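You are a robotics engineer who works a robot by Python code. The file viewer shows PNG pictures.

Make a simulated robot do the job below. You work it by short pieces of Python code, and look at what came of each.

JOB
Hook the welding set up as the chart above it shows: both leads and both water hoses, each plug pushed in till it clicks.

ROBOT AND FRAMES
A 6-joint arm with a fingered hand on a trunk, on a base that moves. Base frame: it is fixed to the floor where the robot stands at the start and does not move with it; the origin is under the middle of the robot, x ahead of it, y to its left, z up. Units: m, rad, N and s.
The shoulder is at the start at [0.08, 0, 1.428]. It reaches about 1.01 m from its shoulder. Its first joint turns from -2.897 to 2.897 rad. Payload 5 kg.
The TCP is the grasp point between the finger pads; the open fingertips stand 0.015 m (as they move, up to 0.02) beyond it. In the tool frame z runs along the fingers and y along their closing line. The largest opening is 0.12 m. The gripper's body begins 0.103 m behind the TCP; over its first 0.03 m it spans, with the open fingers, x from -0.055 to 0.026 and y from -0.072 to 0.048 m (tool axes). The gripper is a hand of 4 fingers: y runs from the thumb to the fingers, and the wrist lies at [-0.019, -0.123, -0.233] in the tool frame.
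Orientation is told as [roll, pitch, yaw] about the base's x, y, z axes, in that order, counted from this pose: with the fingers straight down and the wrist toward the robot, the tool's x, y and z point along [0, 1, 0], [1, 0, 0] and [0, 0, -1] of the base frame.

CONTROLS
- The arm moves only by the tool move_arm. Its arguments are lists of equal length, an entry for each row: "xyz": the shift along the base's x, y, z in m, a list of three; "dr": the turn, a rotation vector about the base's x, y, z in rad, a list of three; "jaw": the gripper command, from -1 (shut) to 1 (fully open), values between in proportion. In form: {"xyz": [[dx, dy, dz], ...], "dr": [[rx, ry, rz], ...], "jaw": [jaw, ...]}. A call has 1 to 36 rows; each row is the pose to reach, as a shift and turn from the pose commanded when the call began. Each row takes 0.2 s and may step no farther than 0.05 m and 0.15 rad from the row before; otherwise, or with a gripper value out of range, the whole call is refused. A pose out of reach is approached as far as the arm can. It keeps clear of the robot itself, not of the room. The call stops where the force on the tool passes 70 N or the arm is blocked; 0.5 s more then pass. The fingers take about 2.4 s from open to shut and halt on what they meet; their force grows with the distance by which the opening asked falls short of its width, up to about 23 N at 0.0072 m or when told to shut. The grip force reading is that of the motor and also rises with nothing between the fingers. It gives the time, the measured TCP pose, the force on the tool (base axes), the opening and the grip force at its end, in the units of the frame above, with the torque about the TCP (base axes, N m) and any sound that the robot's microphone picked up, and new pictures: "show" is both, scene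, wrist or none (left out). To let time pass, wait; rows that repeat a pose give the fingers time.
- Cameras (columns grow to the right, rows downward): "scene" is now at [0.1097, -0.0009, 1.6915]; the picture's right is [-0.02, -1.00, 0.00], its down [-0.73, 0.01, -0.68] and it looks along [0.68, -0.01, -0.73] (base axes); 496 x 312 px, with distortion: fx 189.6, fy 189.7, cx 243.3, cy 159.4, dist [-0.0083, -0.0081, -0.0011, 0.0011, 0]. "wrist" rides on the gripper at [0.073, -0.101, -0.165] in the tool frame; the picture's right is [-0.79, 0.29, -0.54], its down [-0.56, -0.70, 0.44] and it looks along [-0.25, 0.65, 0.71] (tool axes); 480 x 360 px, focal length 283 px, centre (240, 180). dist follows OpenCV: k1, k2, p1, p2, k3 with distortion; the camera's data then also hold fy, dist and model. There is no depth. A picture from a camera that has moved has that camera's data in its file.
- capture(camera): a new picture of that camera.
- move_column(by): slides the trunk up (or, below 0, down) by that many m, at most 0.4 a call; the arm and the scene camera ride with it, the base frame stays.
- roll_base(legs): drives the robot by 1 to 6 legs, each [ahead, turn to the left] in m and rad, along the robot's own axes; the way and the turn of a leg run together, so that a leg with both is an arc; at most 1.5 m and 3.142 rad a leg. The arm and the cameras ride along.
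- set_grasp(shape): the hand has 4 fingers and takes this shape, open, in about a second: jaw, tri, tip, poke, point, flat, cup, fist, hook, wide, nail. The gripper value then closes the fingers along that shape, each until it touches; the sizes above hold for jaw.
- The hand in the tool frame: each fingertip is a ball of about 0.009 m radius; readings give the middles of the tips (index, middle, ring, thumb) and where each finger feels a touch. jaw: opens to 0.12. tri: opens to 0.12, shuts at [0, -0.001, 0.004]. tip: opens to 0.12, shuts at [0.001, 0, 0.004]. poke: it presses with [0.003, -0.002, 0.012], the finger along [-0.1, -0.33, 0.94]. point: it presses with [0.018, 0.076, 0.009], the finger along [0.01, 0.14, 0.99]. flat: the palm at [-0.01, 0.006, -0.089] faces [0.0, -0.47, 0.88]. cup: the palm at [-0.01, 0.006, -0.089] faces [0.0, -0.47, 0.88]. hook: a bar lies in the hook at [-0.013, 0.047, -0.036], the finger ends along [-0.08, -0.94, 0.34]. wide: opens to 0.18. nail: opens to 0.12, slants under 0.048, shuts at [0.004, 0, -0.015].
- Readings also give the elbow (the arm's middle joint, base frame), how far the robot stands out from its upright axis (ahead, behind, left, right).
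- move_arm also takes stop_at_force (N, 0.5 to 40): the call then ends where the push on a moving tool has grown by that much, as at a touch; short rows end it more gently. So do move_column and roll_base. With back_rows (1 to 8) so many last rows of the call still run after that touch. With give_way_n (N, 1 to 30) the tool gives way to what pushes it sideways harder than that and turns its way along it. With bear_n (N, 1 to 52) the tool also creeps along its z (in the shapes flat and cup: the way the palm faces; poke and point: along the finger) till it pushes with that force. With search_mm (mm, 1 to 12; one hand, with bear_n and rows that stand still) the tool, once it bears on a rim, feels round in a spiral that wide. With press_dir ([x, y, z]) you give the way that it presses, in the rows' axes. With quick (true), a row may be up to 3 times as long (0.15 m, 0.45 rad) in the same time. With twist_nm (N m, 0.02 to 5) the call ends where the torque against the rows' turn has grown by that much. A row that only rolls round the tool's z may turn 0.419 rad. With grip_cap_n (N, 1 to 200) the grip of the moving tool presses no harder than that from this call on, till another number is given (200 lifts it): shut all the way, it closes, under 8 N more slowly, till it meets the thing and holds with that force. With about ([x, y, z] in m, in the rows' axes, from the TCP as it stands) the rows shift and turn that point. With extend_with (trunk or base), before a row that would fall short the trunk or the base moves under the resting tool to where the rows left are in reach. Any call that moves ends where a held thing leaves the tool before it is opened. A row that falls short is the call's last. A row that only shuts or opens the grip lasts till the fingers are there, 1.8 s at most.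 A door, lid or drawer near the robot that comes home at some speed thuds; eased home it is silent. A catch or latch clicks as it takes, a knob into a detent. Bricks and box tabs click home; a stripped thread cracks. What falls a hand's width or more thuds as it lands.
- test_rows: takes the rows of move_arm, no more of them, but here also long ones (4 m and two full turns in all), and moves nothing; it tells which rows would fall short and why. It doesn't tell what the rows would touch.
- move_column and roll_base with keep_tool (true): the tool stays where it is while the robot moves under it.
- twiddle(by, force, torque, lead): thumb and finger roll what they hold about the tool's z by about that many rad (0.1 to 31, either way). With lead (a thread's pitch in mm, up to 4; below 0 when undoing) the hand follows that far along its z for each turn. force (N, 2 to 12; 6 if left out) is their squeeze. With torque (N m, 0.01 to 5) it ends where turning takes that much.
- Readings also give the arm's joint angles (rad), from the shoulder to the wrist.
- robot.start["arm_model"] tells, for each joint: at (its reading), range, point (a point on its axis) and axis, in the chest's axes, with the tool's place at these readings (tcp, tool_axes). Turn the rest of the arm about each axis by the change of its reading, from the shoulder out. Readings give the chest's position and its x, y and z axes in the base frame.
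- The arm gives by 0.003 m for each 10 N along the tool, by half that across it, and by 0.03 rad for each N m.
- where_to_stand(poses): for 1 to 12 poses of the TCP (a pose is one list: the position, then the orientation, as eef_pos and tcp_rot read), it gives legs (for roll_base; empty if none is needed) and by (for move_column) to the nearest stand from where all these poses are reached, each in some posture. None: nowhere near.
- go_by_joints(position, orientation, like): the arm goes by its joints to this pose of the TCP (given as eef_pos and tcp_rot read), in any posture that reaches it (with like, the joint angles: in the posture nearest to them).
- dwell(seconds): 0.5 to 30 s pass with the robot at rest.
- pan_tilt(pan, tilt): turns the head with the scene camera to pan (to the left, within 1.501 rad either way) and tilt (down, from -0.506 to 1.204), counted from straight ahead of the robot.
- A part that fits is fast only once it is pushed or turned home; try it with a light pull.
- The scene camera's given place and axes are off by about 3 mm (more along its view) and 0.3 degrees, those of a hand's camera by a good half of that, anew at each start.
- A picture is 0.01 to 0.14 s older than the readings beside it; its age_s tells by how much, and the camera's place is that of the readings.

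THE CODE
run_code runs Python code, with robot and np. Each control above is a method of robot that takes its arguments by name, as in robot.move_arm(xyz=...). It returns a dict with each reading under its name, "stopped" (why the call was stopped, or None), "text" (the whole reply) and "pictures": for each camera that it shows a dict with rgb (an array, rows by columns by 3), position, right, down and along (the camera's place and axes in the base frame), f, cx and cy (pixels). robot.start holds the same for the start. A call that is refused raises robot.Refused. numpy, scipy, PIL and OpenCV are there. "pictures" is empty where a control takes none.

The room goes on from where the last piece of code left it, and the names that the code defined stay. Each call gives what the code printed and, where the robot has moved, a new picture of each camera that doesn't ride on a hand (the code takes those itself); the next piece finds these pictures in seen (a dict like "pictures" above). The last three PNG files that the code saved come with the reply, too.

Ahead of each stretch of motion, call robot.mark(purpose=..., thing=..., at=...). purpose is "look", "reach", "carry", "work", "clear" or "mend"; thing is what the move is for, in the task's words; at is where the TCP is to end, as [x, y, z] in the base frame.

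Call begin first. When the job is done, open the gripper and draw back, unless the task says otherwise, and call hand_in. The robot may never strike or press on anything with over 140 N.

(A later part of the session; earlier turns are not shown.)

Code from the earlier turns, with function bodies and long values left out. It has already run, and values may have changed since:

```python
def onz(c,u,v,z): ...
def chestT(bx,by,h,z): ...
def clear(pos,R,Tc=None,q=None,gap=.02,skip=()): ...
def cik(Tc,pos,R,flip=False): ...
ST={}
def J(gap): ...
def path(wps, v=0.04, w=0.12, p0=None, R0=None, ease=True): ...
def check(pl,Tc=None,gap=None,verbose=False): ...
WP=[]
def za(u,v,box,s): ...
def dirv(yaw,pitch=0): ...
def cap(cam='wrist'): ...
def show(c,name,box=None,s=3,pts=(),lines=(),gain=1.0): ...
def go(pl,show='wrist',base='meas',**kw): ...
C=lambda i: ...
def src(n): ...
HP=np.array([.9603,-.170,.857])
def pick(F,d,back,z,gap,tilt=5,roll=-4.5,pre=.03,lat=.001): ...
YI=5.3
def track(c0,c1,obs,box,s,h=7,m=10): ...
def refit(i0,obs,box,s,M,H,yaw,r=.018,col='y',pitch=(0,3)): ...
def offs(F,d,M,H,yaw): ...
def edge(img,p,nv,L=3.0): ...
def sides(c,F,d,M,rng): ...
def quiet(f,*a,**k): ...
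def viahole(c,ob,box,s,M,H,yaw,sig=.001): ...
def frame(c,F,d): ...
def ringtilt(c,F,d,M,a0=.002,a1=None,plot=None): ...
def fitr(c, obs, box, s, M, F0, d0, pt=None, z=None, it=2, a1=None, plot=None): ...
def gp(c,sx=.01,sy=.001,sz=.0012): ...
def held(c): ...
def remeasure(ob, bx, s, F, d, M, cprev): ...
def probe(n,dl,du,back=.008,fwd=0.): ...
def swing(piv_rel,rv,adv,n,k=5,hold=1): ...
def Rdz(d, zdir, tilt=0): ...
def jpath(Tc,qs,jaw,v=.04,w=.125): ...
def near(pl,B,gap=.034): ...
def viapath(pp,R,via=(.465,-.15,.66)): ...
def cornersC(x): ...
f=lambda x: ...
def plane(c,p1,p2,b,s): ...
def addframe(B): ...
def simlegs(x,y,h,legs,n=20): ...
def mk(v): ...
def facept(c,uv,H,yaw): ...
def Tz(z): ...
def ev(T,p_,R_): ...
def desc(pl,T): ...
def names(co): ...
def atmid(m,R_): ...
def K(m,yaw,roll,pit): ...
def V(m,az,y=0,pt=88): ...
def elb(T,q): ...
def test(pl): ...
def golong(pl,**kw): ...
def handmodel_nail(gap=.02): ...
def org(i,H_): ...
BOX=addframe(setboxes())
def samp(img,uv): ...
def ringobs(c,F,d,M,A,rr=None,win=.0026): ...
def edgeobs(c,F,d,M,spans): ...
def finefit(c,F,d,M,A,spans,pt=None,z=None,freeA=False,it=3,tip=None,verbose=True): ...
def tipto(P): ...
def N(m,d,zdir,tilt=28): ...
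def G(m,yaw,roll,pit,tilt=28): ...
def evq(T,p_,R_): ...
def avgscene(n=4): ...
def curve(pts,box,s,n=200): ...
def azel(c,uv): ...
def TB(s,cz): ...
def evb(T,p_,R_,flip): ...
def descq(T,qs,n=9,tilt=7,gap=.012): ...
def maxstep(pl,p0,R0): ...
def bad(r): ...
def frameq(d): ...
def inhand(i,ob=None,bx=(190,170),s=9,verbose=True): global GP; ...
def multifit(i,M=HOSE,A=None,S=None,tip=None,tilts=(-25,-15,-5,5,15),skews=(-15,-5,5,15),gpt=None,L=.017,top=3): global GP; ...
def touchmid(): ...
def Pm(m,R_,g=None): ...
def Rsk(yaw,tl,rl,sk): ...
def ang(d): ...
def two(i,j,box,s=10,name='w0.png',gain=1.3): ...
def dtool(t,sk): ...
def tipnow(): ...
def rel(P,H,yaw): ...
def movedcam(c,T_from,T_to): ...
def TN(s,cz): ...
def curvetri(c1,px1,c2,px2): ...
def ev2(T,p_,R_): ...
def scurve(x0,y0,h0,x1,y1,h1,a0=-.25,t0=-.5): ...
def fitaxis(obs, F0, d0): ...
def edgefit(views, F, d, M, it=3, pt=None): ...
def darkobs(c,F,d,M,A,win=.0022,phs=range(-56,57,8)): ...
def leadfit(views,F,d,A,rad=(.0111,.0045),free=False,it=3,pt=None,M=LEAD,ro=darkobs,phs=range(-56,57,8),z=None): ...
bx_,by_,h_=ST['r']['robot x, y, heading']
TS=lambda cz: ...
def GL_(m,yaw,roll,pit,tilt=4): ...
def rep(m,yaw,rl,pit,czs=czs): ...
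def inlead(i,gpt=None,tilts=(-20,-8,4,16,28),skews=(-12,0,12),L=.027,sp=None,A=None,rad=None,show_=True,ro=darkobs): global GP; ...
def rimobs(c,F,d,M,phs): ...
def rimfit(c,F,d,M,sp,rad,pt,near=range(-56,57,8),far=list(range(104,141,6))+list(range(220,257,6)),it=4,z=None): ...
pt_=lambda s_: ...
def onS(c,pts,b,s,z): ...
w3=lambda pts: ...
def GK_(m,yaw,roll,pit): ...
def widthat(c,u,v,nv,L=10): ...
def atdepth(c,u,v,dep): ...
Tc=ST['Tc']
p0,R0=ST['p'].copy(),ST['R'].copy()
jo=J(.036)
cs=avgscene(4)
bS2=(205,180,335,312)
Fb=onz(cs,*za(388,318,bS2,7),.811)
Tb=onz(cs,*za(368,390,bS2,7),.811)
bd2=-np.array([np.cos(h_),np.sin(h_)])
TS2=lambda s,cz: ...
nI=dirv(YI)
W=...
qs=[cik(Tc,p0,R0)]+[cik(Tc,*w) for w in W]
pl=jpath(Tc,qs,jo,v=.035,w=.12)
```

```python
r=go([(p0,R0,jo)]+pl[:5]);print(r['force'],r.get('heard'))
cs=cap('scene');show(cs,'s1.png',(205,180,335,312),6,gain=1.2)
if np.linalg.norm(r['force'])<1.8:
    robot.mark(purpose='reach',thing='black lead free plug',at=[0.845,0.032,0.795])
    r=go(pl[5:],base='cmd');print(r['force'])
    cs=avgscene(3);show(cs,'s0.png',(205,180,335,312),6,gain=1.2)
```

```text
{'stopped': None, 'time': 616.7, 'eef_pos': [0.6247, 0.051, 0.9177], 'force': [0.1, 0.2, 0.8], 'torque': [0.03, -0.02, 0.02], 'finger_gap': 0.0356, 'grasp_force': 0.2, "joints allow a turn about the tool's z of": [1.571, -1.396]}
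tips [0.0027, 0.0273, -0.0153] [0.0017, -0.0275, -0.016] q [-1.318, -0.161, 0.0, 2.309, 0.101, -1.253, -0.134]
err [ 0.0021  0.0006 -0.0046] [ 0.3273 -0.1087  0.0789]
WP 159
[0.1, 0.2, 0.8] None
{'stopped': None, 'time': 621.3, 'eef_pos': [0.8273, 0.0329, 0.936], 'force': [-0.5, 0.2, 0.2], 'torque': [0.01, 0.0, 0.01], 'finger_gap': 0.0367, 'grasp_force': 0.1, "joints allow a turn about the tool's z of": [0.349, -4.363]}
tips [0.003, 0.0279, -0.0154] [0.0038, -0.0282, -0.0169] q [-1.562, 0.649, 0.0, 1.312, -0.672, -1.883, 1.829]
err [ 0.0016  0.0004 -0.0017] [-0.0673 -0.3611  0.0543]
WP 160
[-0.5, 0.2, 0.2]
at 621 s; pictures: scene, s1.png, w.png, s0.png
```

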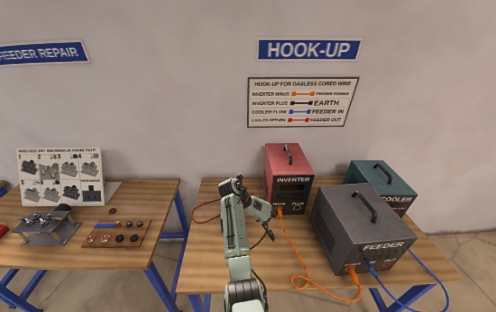

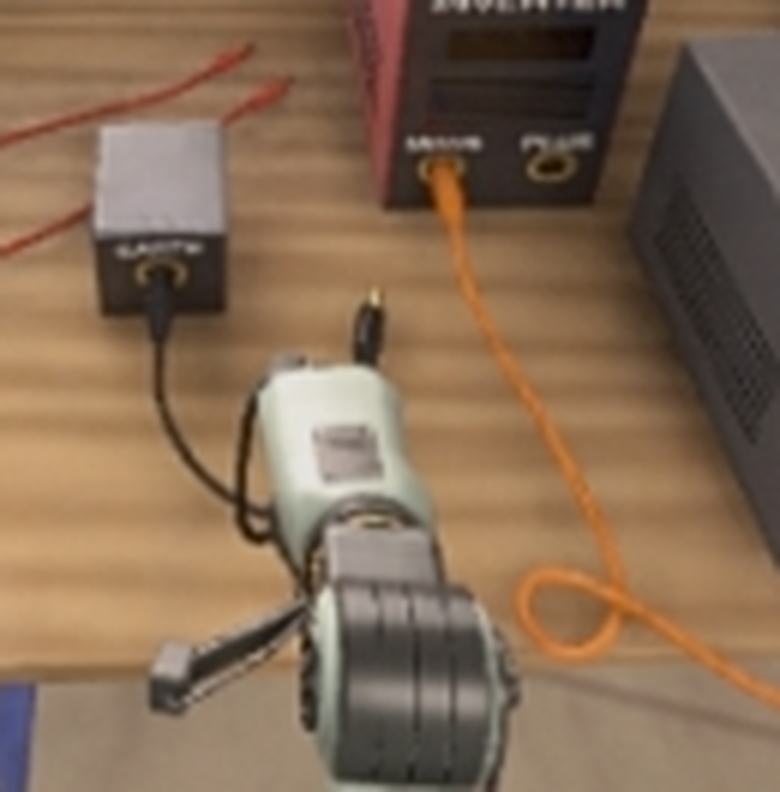

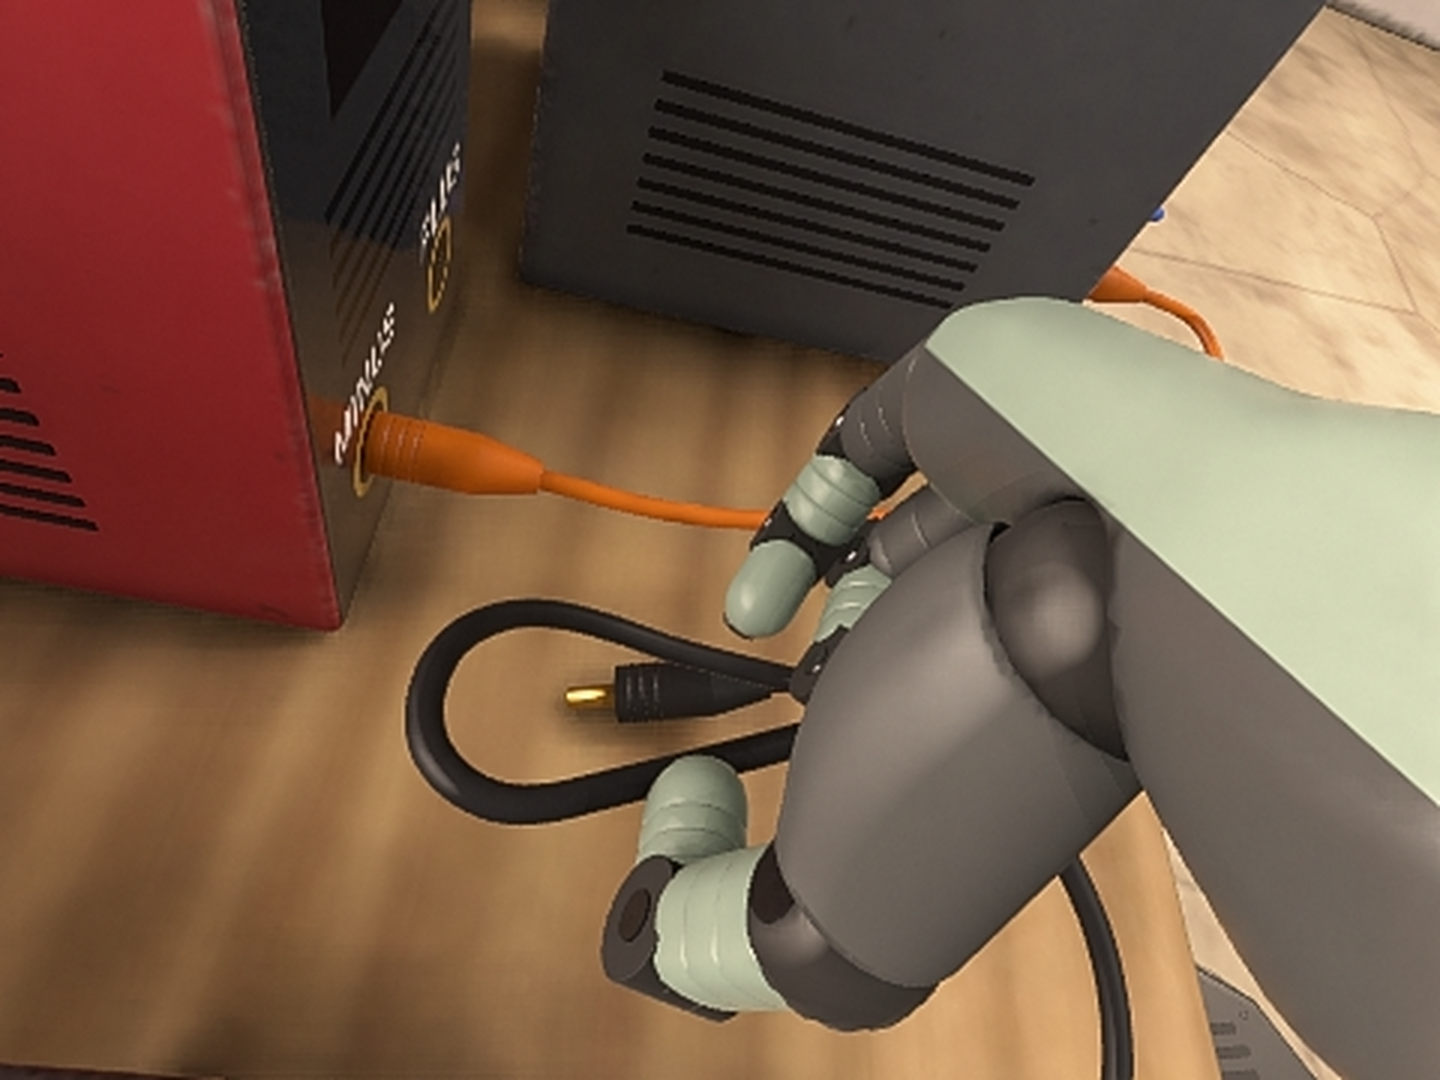

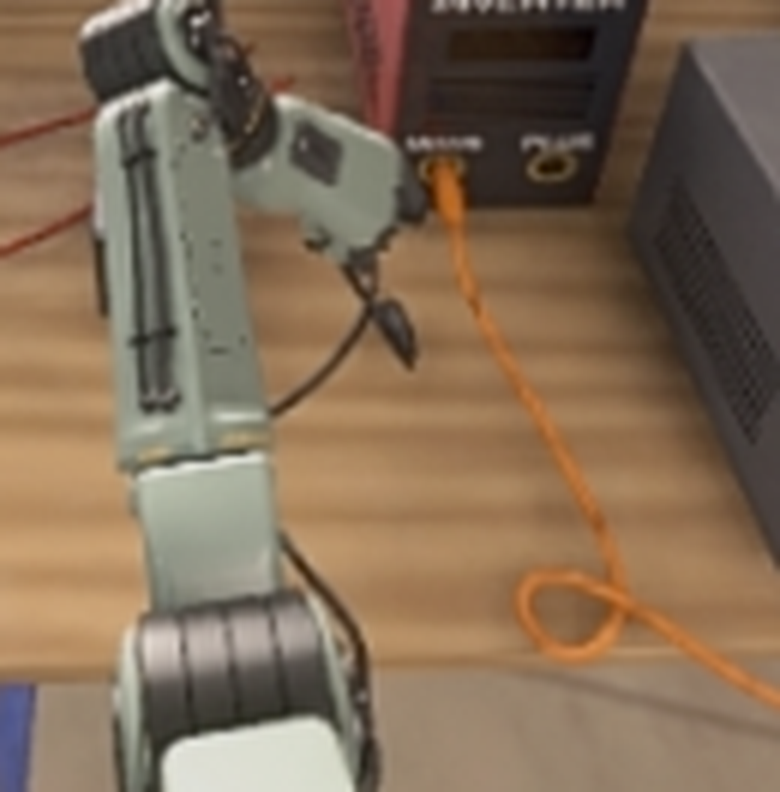

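```python
show(C(159),'w1.png',s=2.2,gain=1.4)
c=cap();c=C(len(WP)-1);show(c,'w0.png',(120,170,300,310),7,gain=1.7)
cs=avgscene(6);show(cs,'s0.png',(240,195,290,260),14,gain=1.5,pts=[ST['p']+ST['R']@np.array(t) for t in ST['r']['fingertips']])
```

```text
WP 161
at 621 s; pictures: w1.png, w0.png, s0.png
```

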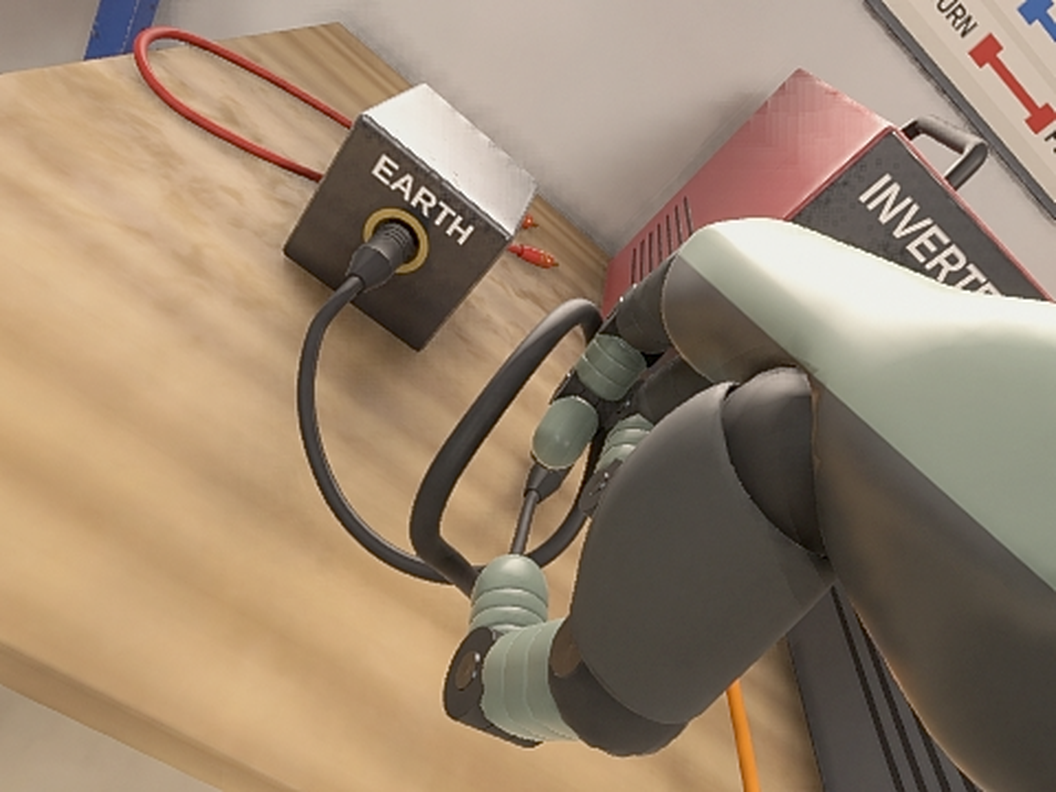

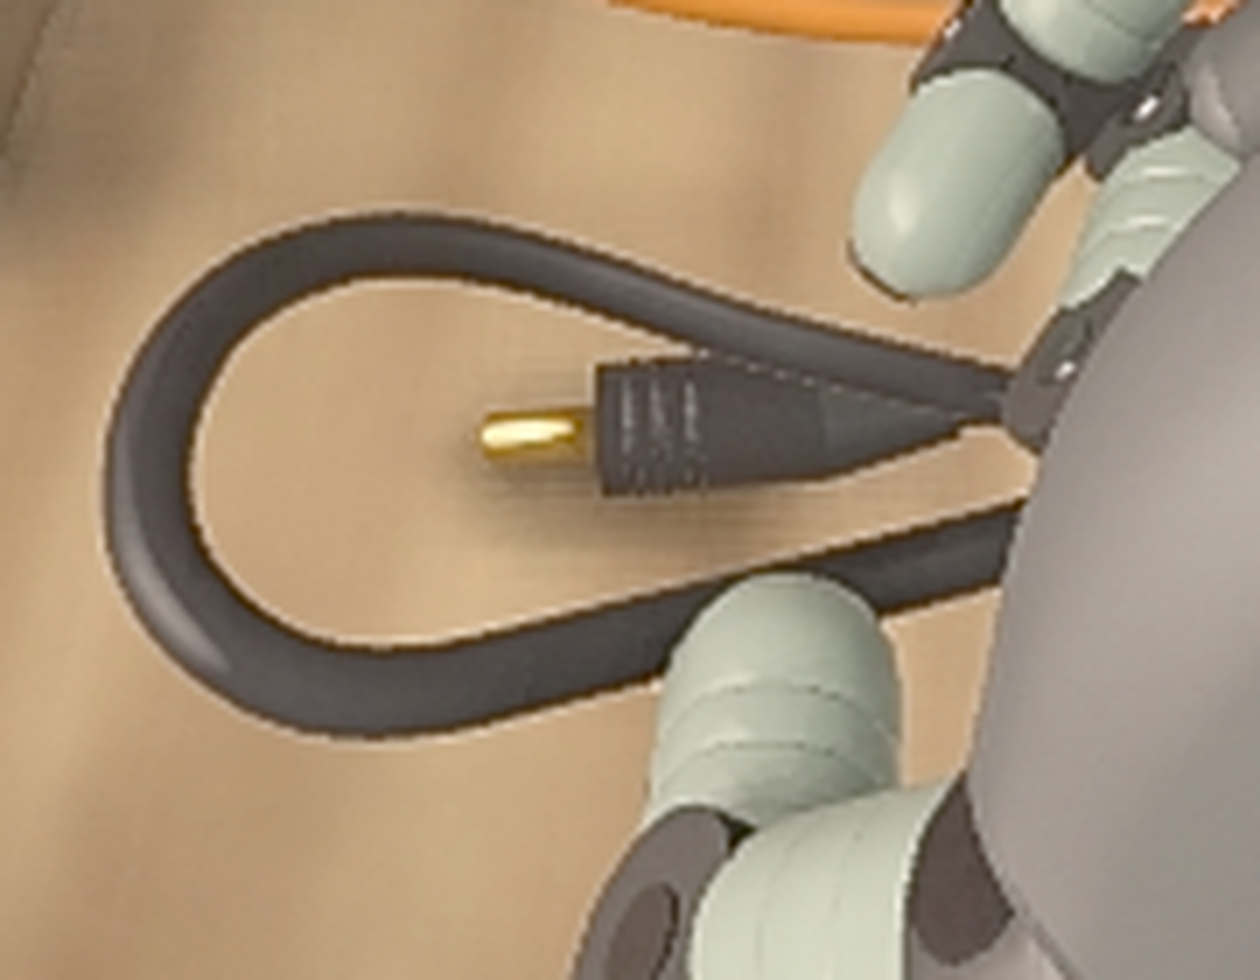

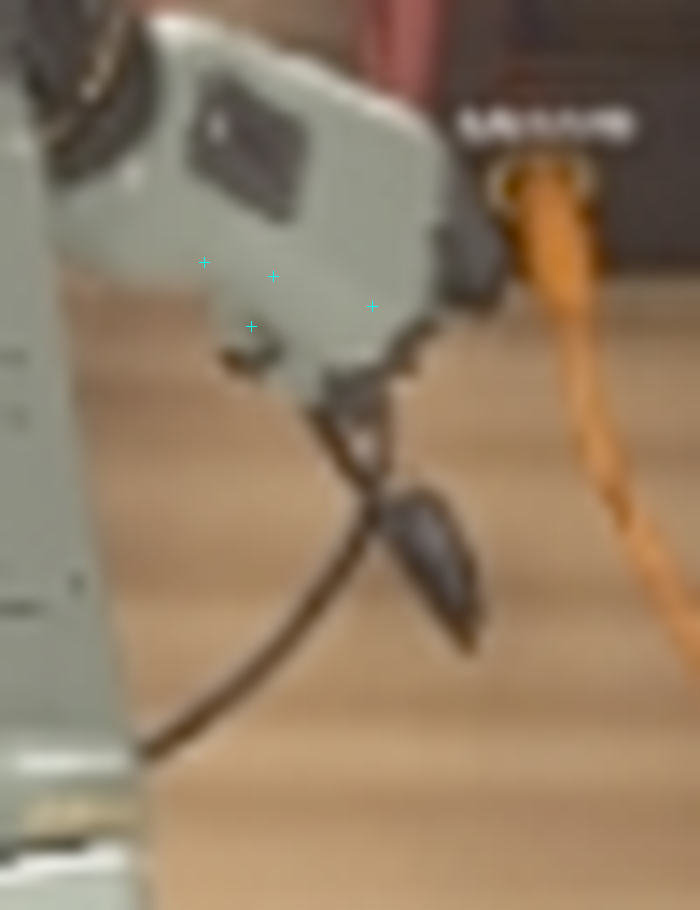

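```python
c=cap('wrist');show(C(len(WP)-1),'a.png',s=2.5,gain=1.5)
s_=cap('scene');show(s_,'b.png',s=2.5,gain=1.3)
show(C(159),'c.png',s=2.5,gain=1.5)
print(ST['p'],ST['r']['text'])
print(BOX)
```

```text
WP 162
[0.8273 0.0329 0.936 ] time: 621.3
eef_pos: [0.8273, 0.0329, 0.936]
tcp_rot: [0.286, 0.07, -1.744]
force: [-0.5, 0.2, 0.2]
torque: [0.01, 0.0, 0.01]
finger_gap: 0.0367
grasp_force: 0.1
shape: nail
fingertips: [[0.003, 0.0279, -0.0154], [-0.0114, -0.0048, -0.0546], [-0.033, -0.0082, -0.0648], [0.0038, -0.0282, -0.0169]]
joint angles: [-1.562, 0.649, 0.0, 1.312, -0.672, -1.883, 1.829]
elbow: [0.4402, 0.085, 1.0701]
joints allow a turn about the tool's z of: [0.349, -4.363]
trunk travel left (down, up): [-0.649, 0.191]
robot x, y, heading: [0.1536, 0.1029, -1.35]
stands out: [0.296, 0.296, 0.72, 0.338]
chest position: [0.1524, 0.1005, 1.3698]
chest axes: [[0.2255, -0.9742, 0.0], [0.9742, 0.2255, -0.0001], [0.0001, 0.0, 1.0]]
head pan, tilt: [1.4, 0.599]
{'inv': {'o': array([ 0.9465, -0.02  ,  0.    ]), 'yaw': 5.3, 'lo': array([ 0. , -0.2,  0.8]), 'hi': array([0.3 , 0.  , 1.09]), 'R': array([[ 0.9957, -0.0924,  0.    ],
       [ 0.0924,  0.9957,  0.    ],
       [ 0.    ,  0.    ,  1.    ]])}, 'inv_h': {'o': array([ 0.9465, -0.02  ,  0.    ]), 'yaw': 5.3, 'lo': array([ 0.075, -0.11 ,  1.09 ]), 'hi': array([ 0.225, -0.09 ,  1.135]), 'R': array([[ 0.9957, -0.0924,  0.    ],
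       [ 0.0924,  0.9957,  0.    ],
       [ 0.    ,  0.    ,  1.    ]])}, 'feed': {'o': array([ 0.6473, -0.2853,  0.    ]), 'yaw': 8.85, 'lo': array([ 0.    , -0.2455,  0.8   ]), 'hi': array([0.3  , 0.   , 1.038]), 'R': array([[ 0.9881, -0.1538,  0.    ],
       [ 0.1538,  0.9881,  0.    ],
       [ 0.    ,  0.    ,  1.    ]])}, 'feed_h': {'o': array([ 0.6473, -0.2853,  0.    ]), 'yaw': 8.85, 'lo': array([ 0.075 , -0.1328,  1.038 ]), 'hi': array([ 0.225 , -0.1128,  1.083 ]), 'R': array([[ 0.9881, -0.1538,  0.    ],
       [ 0.1538,  0.9881,  0.    ],
       [ 0.    ,  0.    ,  1.    ]])}, 'cool': {'o': array([ 0.951, -0.542,  0.   ]), 'yaw': 3.0, 'lo': array([ 0.   , -0.197,  0.8  ]), 'hi': array([0.3  , 0.   , 0.982]), 'R': array([[ 0.9986, -0.0523,  0.    ],
       [ 0.0523,  0.9986,  0.    ],
       [ 0.    ,  0.    ,  1.    ]])}, 'cool_h': {'o': array([ 0.951, -0.542,  0.   ]), 'yaw': 3.0, 'lo': array([ 0.075 , -0.1085,  0.982 ]), 'hi': array([ 0.225 , -0.0885,  1.027 ]), 'R': array([[ 0.9986, -0.0523,  0.    ],
       [ 0.0523,  0.9986,  0.    ],
       [ 0.    ,  0.    ,  1.    ]])}, 'earth': {'o': array([0.822 , 0.2225, 0.    ]), 'yaw': 5, 'lo': array([ 0.  , -0.11,  0.8 ]), 'hi': array([0.12 , 0.   , 0.909]), 'R': array([[ 0.9962, -0.0872,  0.    ],
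       [ 0.0872,  0.9962,  0.    ],
       [ 0.    ,  0.    ,  1.    ]])}, 'table': {'o': array([0.555, 0.364, 0.   ]), 'yaw': 5, 'lo': array([ 0.   , -1.21 ,  0.765]), 'hi': array([0.71, 0.  , 0.8 ]), 'R': array([[ 0.9962, -0.0872,  0.    ],
       [ 0.0872,  0.9962,  0.    ],
       [ 0.    ,  0.    ,  1.    ]])}, 'wall': {'o': array([1.2, 1.3, 0. ]), 'yaw': 5, 'lo': array([ 0, -4,  0]), 'hi': array([0.2, 0. , 3. ]), 'R': array([[ 0.9962, -0.0872,  0.    ],
       [ 0.0872,  0.9962,  0.    ],
       [ 0.    ,  0.    ,  1.    ]])}, 'leg': {'o': array([ 0.685, -0.772,  0.   ]), 'yaw': 5, 'lo': array([ 0.  , -0.04,  0.  ]), 'hi': array([0.04, 0.  , 0.77]), 'R': array([[ 0.9962, -0.0872,  0.    ],
       [ 0.0872,  0.9962,  0.    ],
       [ 0.    ,  0.    ,  1.    ]])}, 'bar': {'o': array([ 0.7 , -0.77,  0.  ]), 'yaw': 5, 'lo': array([ 0.   , -0.042,  0.18 ]), 'hi': array([0.62 , 0.   , 0.222]), 'R': array([[ 0.9962, -0.0872,  0.    ],
       [ 0.0872,  0.9962,  0.    ],
       [ 0.    ,  0.    ,  1.    ]])}, 'topbar': {'o': array([ 0.7 , -0.77,  0.  ]), 'yaw': 5, 'lo': array([ 0.   , -0.042,  0.72 ]), 'hi': array([0.62, 0.  , 0.77]), 'R': array([[ 0.9962, -0.0872,  0.    ],
       [ 0.0872,  0.9962,  0.    ],
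       [ 0.    ,  0.    ,  1.    ]])}}
at 621 s; pictures: a.png, b.png, c.png
```

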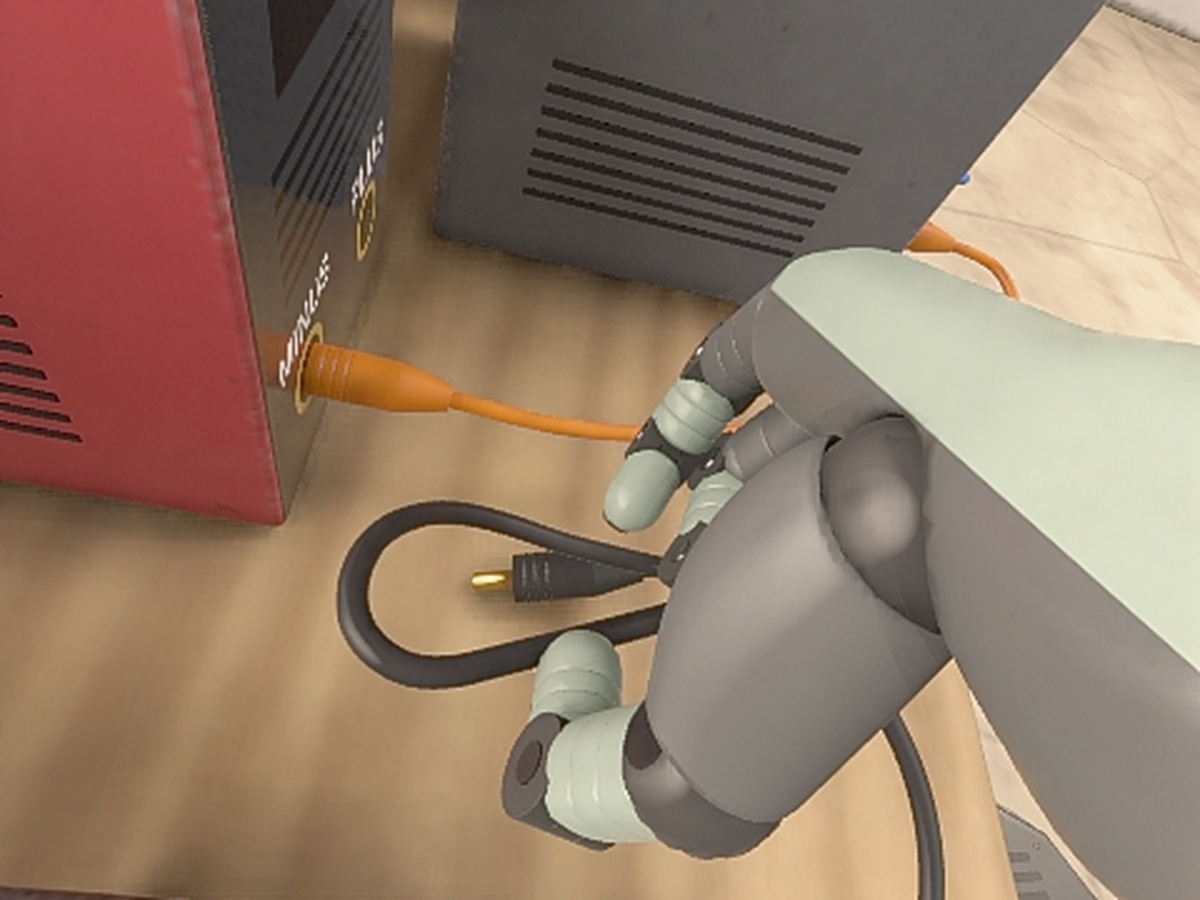

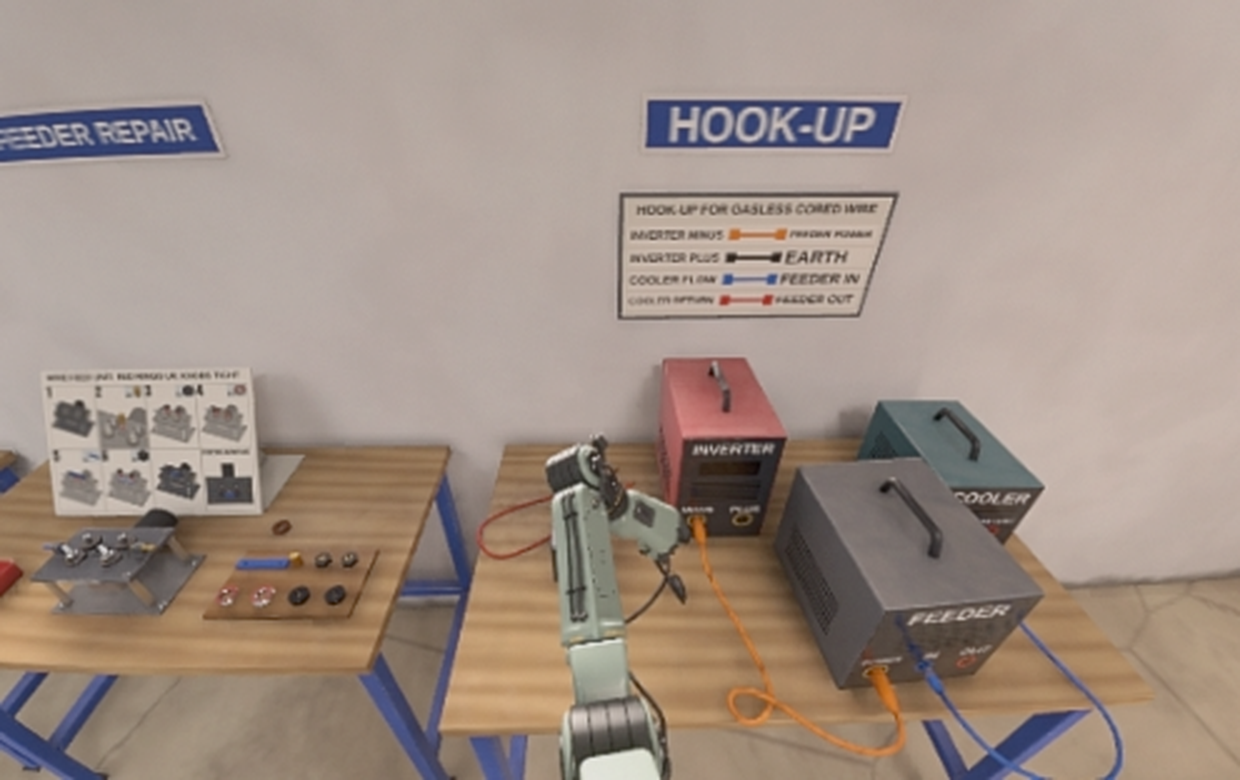

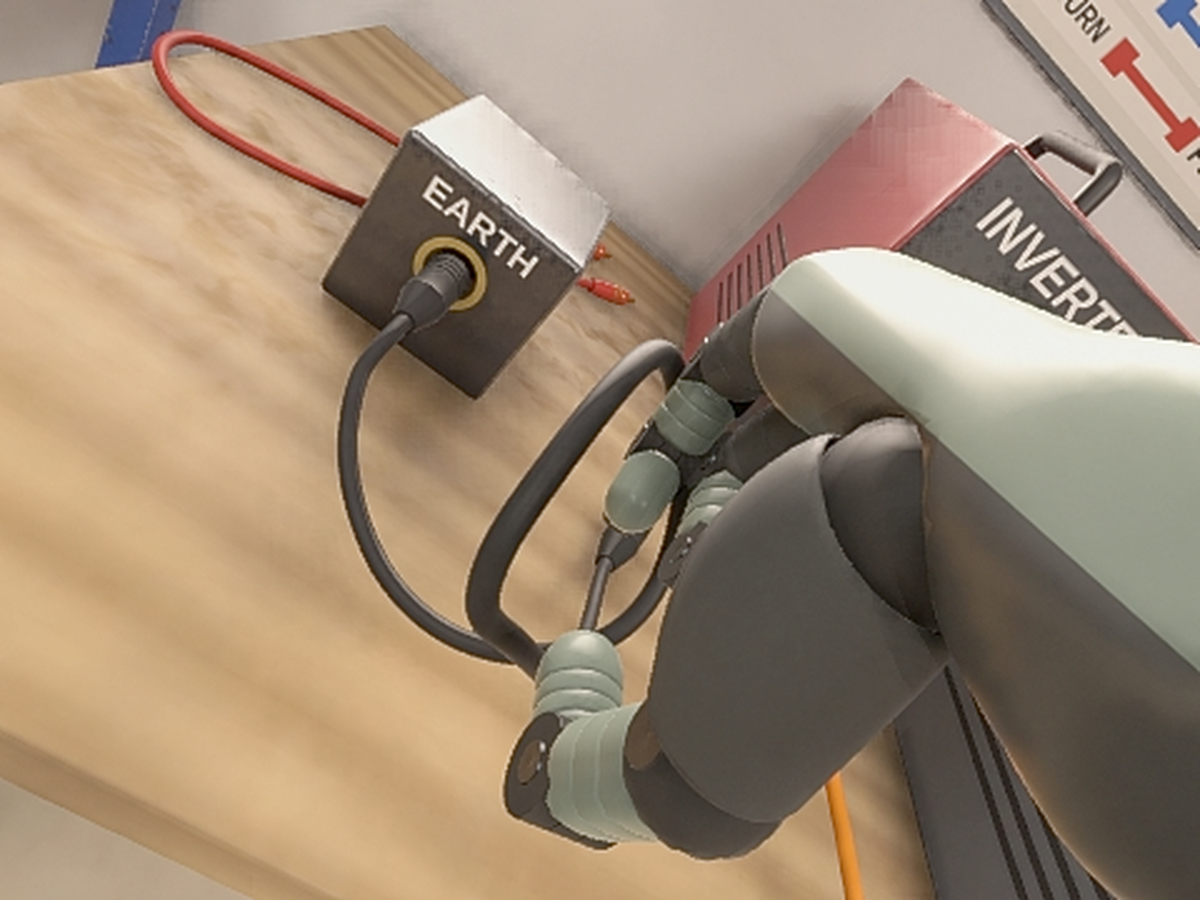

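```python
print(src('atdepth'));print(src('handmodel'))
def thick(c,u,v,du,dv,L=14):
    n=np.array([-dv,du],float);n/=np.linalg.norm(n);t=np.linspace(-L,L,281)
    from scipy.ndimage import map_coordinates
    g=c['rgb'][:,:,0].astype(float);p=map_coordinates(g,[v+n[1]*t,u+n[0]*t],order=1)
    lo=np.percentile(p[110:170],40);a=p[:20].mean();b=p[-20:].mean()
    i=0
    while p[i]>(a+lo)/2 and i<280:i+=1
    k=280
    while p[k]>(b+lo)/2 and k>0:k-=1
    return t[k]-t[i],(t[k]+t[i])/2*n+[u,v]
c=C(159);print('cam',c['position'])
for (u,v,du,dv) in [(375,355,-1,1.3),(348,450,0,1),(385,575,1,1.3),(450,640,1,.5),(483,590,0,1),(520,505,1,-1.6),(570,430,1,-1.3),(620,372,1,-1),(597,600,-.2,1),(640,610,1,-1)]:
    w,pc=thick(c,u/2.5,v/2.5,du,dv);print(u,v,round(w,1),atdepth(c,*pc,283*.008/w).round(3))
c=C(162);print('cam',c['position'])
for (u,v,du,dv) in [(560,652,1,-.3),(500,665,1,-.3),(430,673,1,0),(370,645,1,1),(352,595,0,1),(380,535,1,-1),(445,513,1,0),(500,522,1,.3),(570,545,1,.25),(930,850,0,1),(910,760,.4,1)]:
    w,pc=thick(c,u/2.5,v/2.5,du,dv,11);print(u,v,round(w,1),atdepth(c,*pc,283*.008/w).round(3))
print('plug',onz(c,513/2.5,578/2.5,.811),onz(c,650/2.5,570/2.5,.811),onz(c,473/2.5,580/2.5,.811))
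c=C(159);print('plug159',onz(c,607/2.5,562/2.5,.811))
show(s_,'b.png',box=(200,160,320,290),s=8,gain=1.5)
show(C(162),'a.png',box=(90,110,200,190),s=10,gain=1.5)
```

```text
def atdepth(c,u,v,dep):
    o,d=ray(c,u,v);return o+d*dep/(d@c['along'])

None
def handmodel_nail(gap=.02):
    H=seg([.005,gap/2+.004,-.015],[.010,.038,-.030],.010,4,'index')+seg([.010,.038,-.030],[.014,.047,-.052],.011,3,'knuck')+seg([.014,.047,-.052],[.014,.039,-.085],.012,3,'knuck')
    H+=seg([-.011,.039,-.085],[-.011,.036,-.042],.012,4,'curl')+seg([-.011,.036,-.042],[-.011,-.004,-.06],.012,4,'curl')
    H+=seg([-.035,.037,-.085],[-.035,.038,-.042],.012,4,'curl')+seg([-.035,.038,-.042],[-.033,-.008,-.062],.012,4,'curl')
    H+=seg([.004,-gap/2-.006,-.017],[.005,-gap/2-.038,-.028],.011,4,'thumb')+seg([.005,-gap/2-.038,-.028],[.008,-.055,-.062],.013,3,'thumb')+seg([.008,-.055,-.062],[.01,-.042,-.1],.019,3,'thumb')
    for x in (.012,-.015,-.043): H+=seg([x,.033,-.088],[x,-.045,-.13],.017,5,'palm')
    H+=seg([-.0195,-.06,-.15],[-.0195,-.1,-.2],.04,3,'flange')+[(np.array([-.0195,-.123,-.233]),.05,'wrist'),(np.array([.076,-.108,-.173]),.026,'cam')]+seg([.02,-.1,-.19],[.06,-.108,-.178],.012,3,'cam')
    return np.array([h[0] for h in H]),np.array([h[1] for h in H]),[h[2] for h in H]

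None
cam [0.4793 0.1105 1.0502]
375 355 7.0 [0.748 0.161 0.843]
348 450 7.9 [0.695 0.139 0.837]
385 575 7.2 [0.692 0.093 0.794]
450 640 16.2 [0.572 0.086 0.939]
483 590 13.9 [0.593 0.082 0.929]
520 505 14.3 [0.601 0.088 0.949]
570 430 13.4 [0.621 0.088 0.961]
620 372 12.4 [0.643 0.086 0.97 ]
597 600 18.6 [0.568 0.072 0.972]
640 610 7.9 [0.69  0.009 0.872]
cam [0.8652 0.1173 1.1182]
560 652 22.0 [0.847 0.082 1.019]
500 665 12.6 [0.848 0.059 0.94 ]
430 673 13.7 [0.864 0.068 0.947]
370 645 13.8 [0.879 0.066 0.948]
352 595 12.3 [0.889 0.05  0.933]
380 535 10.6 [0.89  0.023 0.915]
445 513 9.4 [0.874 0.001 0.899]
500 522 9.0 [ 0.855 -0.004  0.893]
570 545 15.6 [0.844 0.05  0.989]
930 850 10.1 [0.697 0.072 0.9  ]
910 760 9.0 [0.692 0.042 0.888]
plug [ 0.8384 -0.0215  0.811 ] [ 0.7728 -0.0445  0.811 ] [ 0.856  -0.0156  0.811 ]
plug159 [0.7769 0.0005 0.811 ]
at 621 s; pictures: b.png, a.png
```

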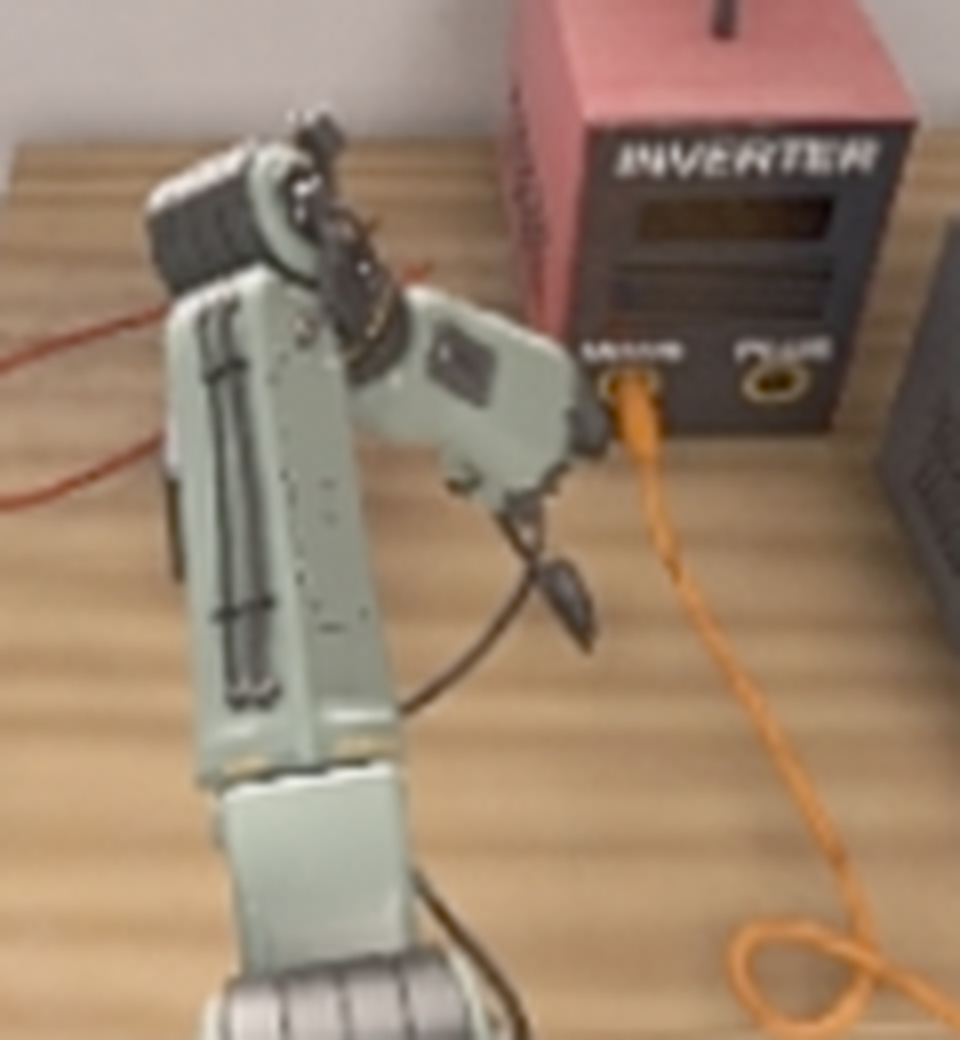

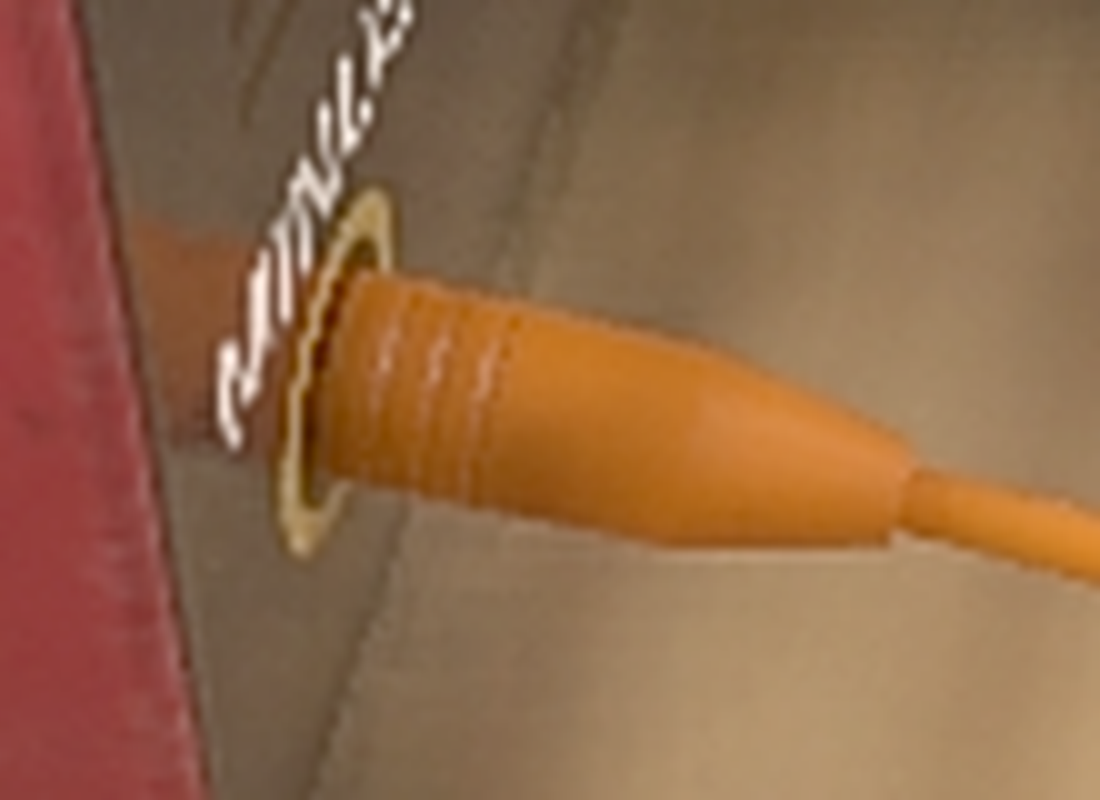

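```python
for m in [(.81,.0,1.07),(.80,0,1.06),(.82,0,1.06)]:
    for yw in (0,10,18):
        P=GL_(m,yw,6,0,14);print(m,yw,clear(*P)[0],round(ev2(TS(1.37),*P),2))
pl=path([(*GL_((.822,.025,1.01),-2,5,0,15),J(.036)),(*GL_((.812,.005,1.07),10,6,0,14),J(.036))],v=.03);check(pl,gap=.036);test(pl)
```

```text
(0.81, 0.0, 1.07) 0 (0.124, 'knuck', 'inv') -0.06
(0.81, 0.0, 1.07) 10 (0.117, 'knuck', 'inv') -0.0
(0.81, 0.0, 1.07) 18 (0.11, 'knuck', 'inv') 0.04
(0.8, 0, 1.06) 0 (0.134, 'knuck', 'inv') -0.06
(0.8, 0, 1.06) 10 (0.127, 'knuck', 'inv') -0.0
(0.8, 0, 1.06) 18 (0.12, 'knuck', 'inv') 0.04
(0.82, 0, 1.06) 0 (0.114, 'knuck', 'inv') -0.02
(0.82, 0, 1.06) 10 (0.107, 'knuck', 'inv') 0.03
(0.82, 0, 1.06) 18 (0.1, 'knuck', 'inv') 0.07
rows 6 joint margin -0.00 at 5 clear (0.062, 'thumb', 'earth') at 0 max dq 0.14 end q [-1.47  0.67  0.    1.67 -0.59 -2.01  1.26]
every row is in reach
at 621 s; pictures: scene
```

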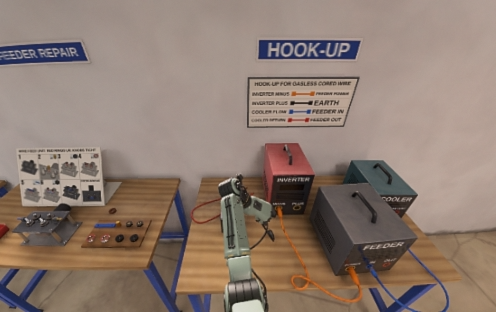

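```python
pl=path([(*GL_((.822,.025,1.01),0,5,0,19),J(.036)),(*GL_((.815,.005,1.065),14,6,0,21),J(.036))],v=.03);check(pl,gap=.036)
if test(pl):
    robot.mark(purpose='mend',thing='black lead: lift the hand off its loop',at=list(map(float,pl[-1][0])))
    r=go(pl);show(C(len(WP)-1),'w.png',s=2.5,gain=1.5)
```

```text
rows 6 joint margin 0.11 at 5 clear (0.062, 'thumb', 'earth') at 0 max dq 0.13 end q [-1.45  0.6   0.    1.77 -0.53 -1.9   1.28]
every row is in reach
{'stopped': None, 'time': 623.0, 'eef_pos': [0.8166, 0.0065, 1.0466], 'force': [-0.6, 0.3, 0.0], 'torque': [-0.04, 0.0, -0.01], 'finger_gap': 0.0369, 'grasp_force': 0.0, "joints allow a turn about the tool's z of": [0.175, -3.142]}
tips [0.003, 0.0279, -0.0154] [0.0038, -0.0282, -0.0169] q [-1.452, 0.593, 0.0, 1.773, -0.532, -1.899, 1.279]
err [-0.0004 -0.0003 -0.0011] [-0.2142 -0.2581  0.0627]
WP 163
at 623 s; pictures: scene, w.png
```

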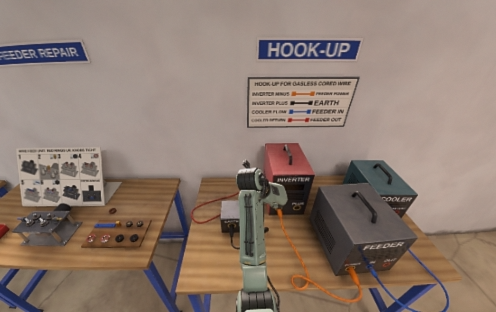

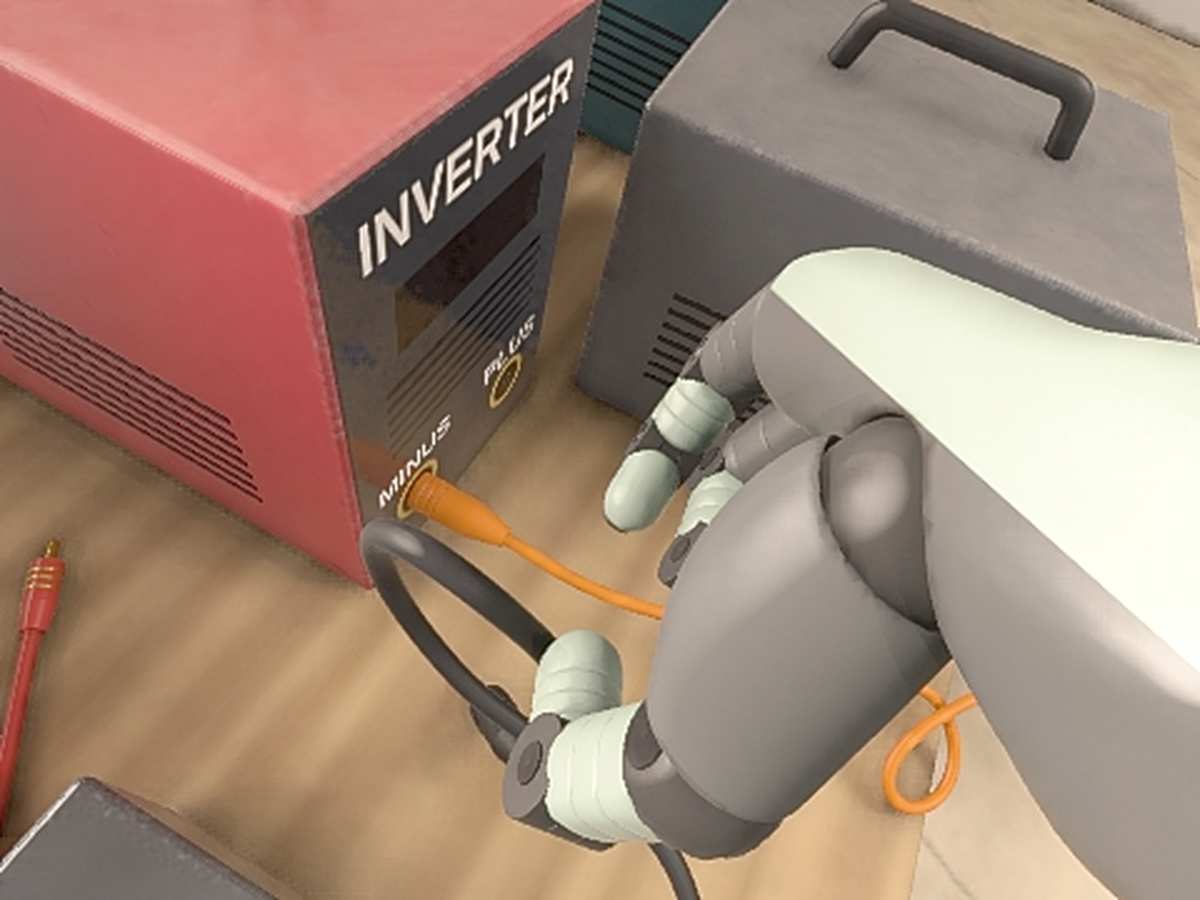

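```python
c=cap('wrist');c=C(len(WP)-1);show(c,'a.png',box=(120,180,300,360),s=6,gain=1.8)
s_=avgscene();show(s_,'b.png',box=(205,170,315,300),s=8,gain=1.5)
print('cam',c['position'])
for (u,v,du,dv) in [(530,635,1,.8),(490,600,1,.8),(450,570,1,.7),(410,540,1,.7),(380,570,.3,1),(410,620,.7,1),(450,670,1,1)]:
    w,pc=thick(c,u/2.5,v/2.5,du,dv,12);print(u,v,round(w,1),atdepth(c,*pc,283*.008/w).round(3))
print(touchmid(),ST['r']['fingertips'])
```

```text
WP 164
cam [0.8074 0.0885 1.2338]
530 635 12.4 [0.826 0.028 1.056]
490 600 13.5 [0.836 0.033 1.073]
450 570 14.1 [0.847 0.035 1.081]
410 540 23.2 [0.838 0.056 1.142]
380 570 9.8 [0.884 0.025 1.009]
410 620 9.7 [0.867 0.03  0.999]
450 670 9.5 [0.848 0.032 0.989]
Traceback (most recent call last):
  File "code341", line 6, in <module>
    print(touchmid(),ST['r']['fingertips'])
          ~~~~~~~~^^
  File "code254", line 24, in touchmid
    t=ST['r']['touch'];return (np.array(t[0])+np.array(t[3]))/2
      ~~~~~~~^^^^^^^^^
KeyError: 'touch'
at 623 s; pictures: a.png, b.png
```

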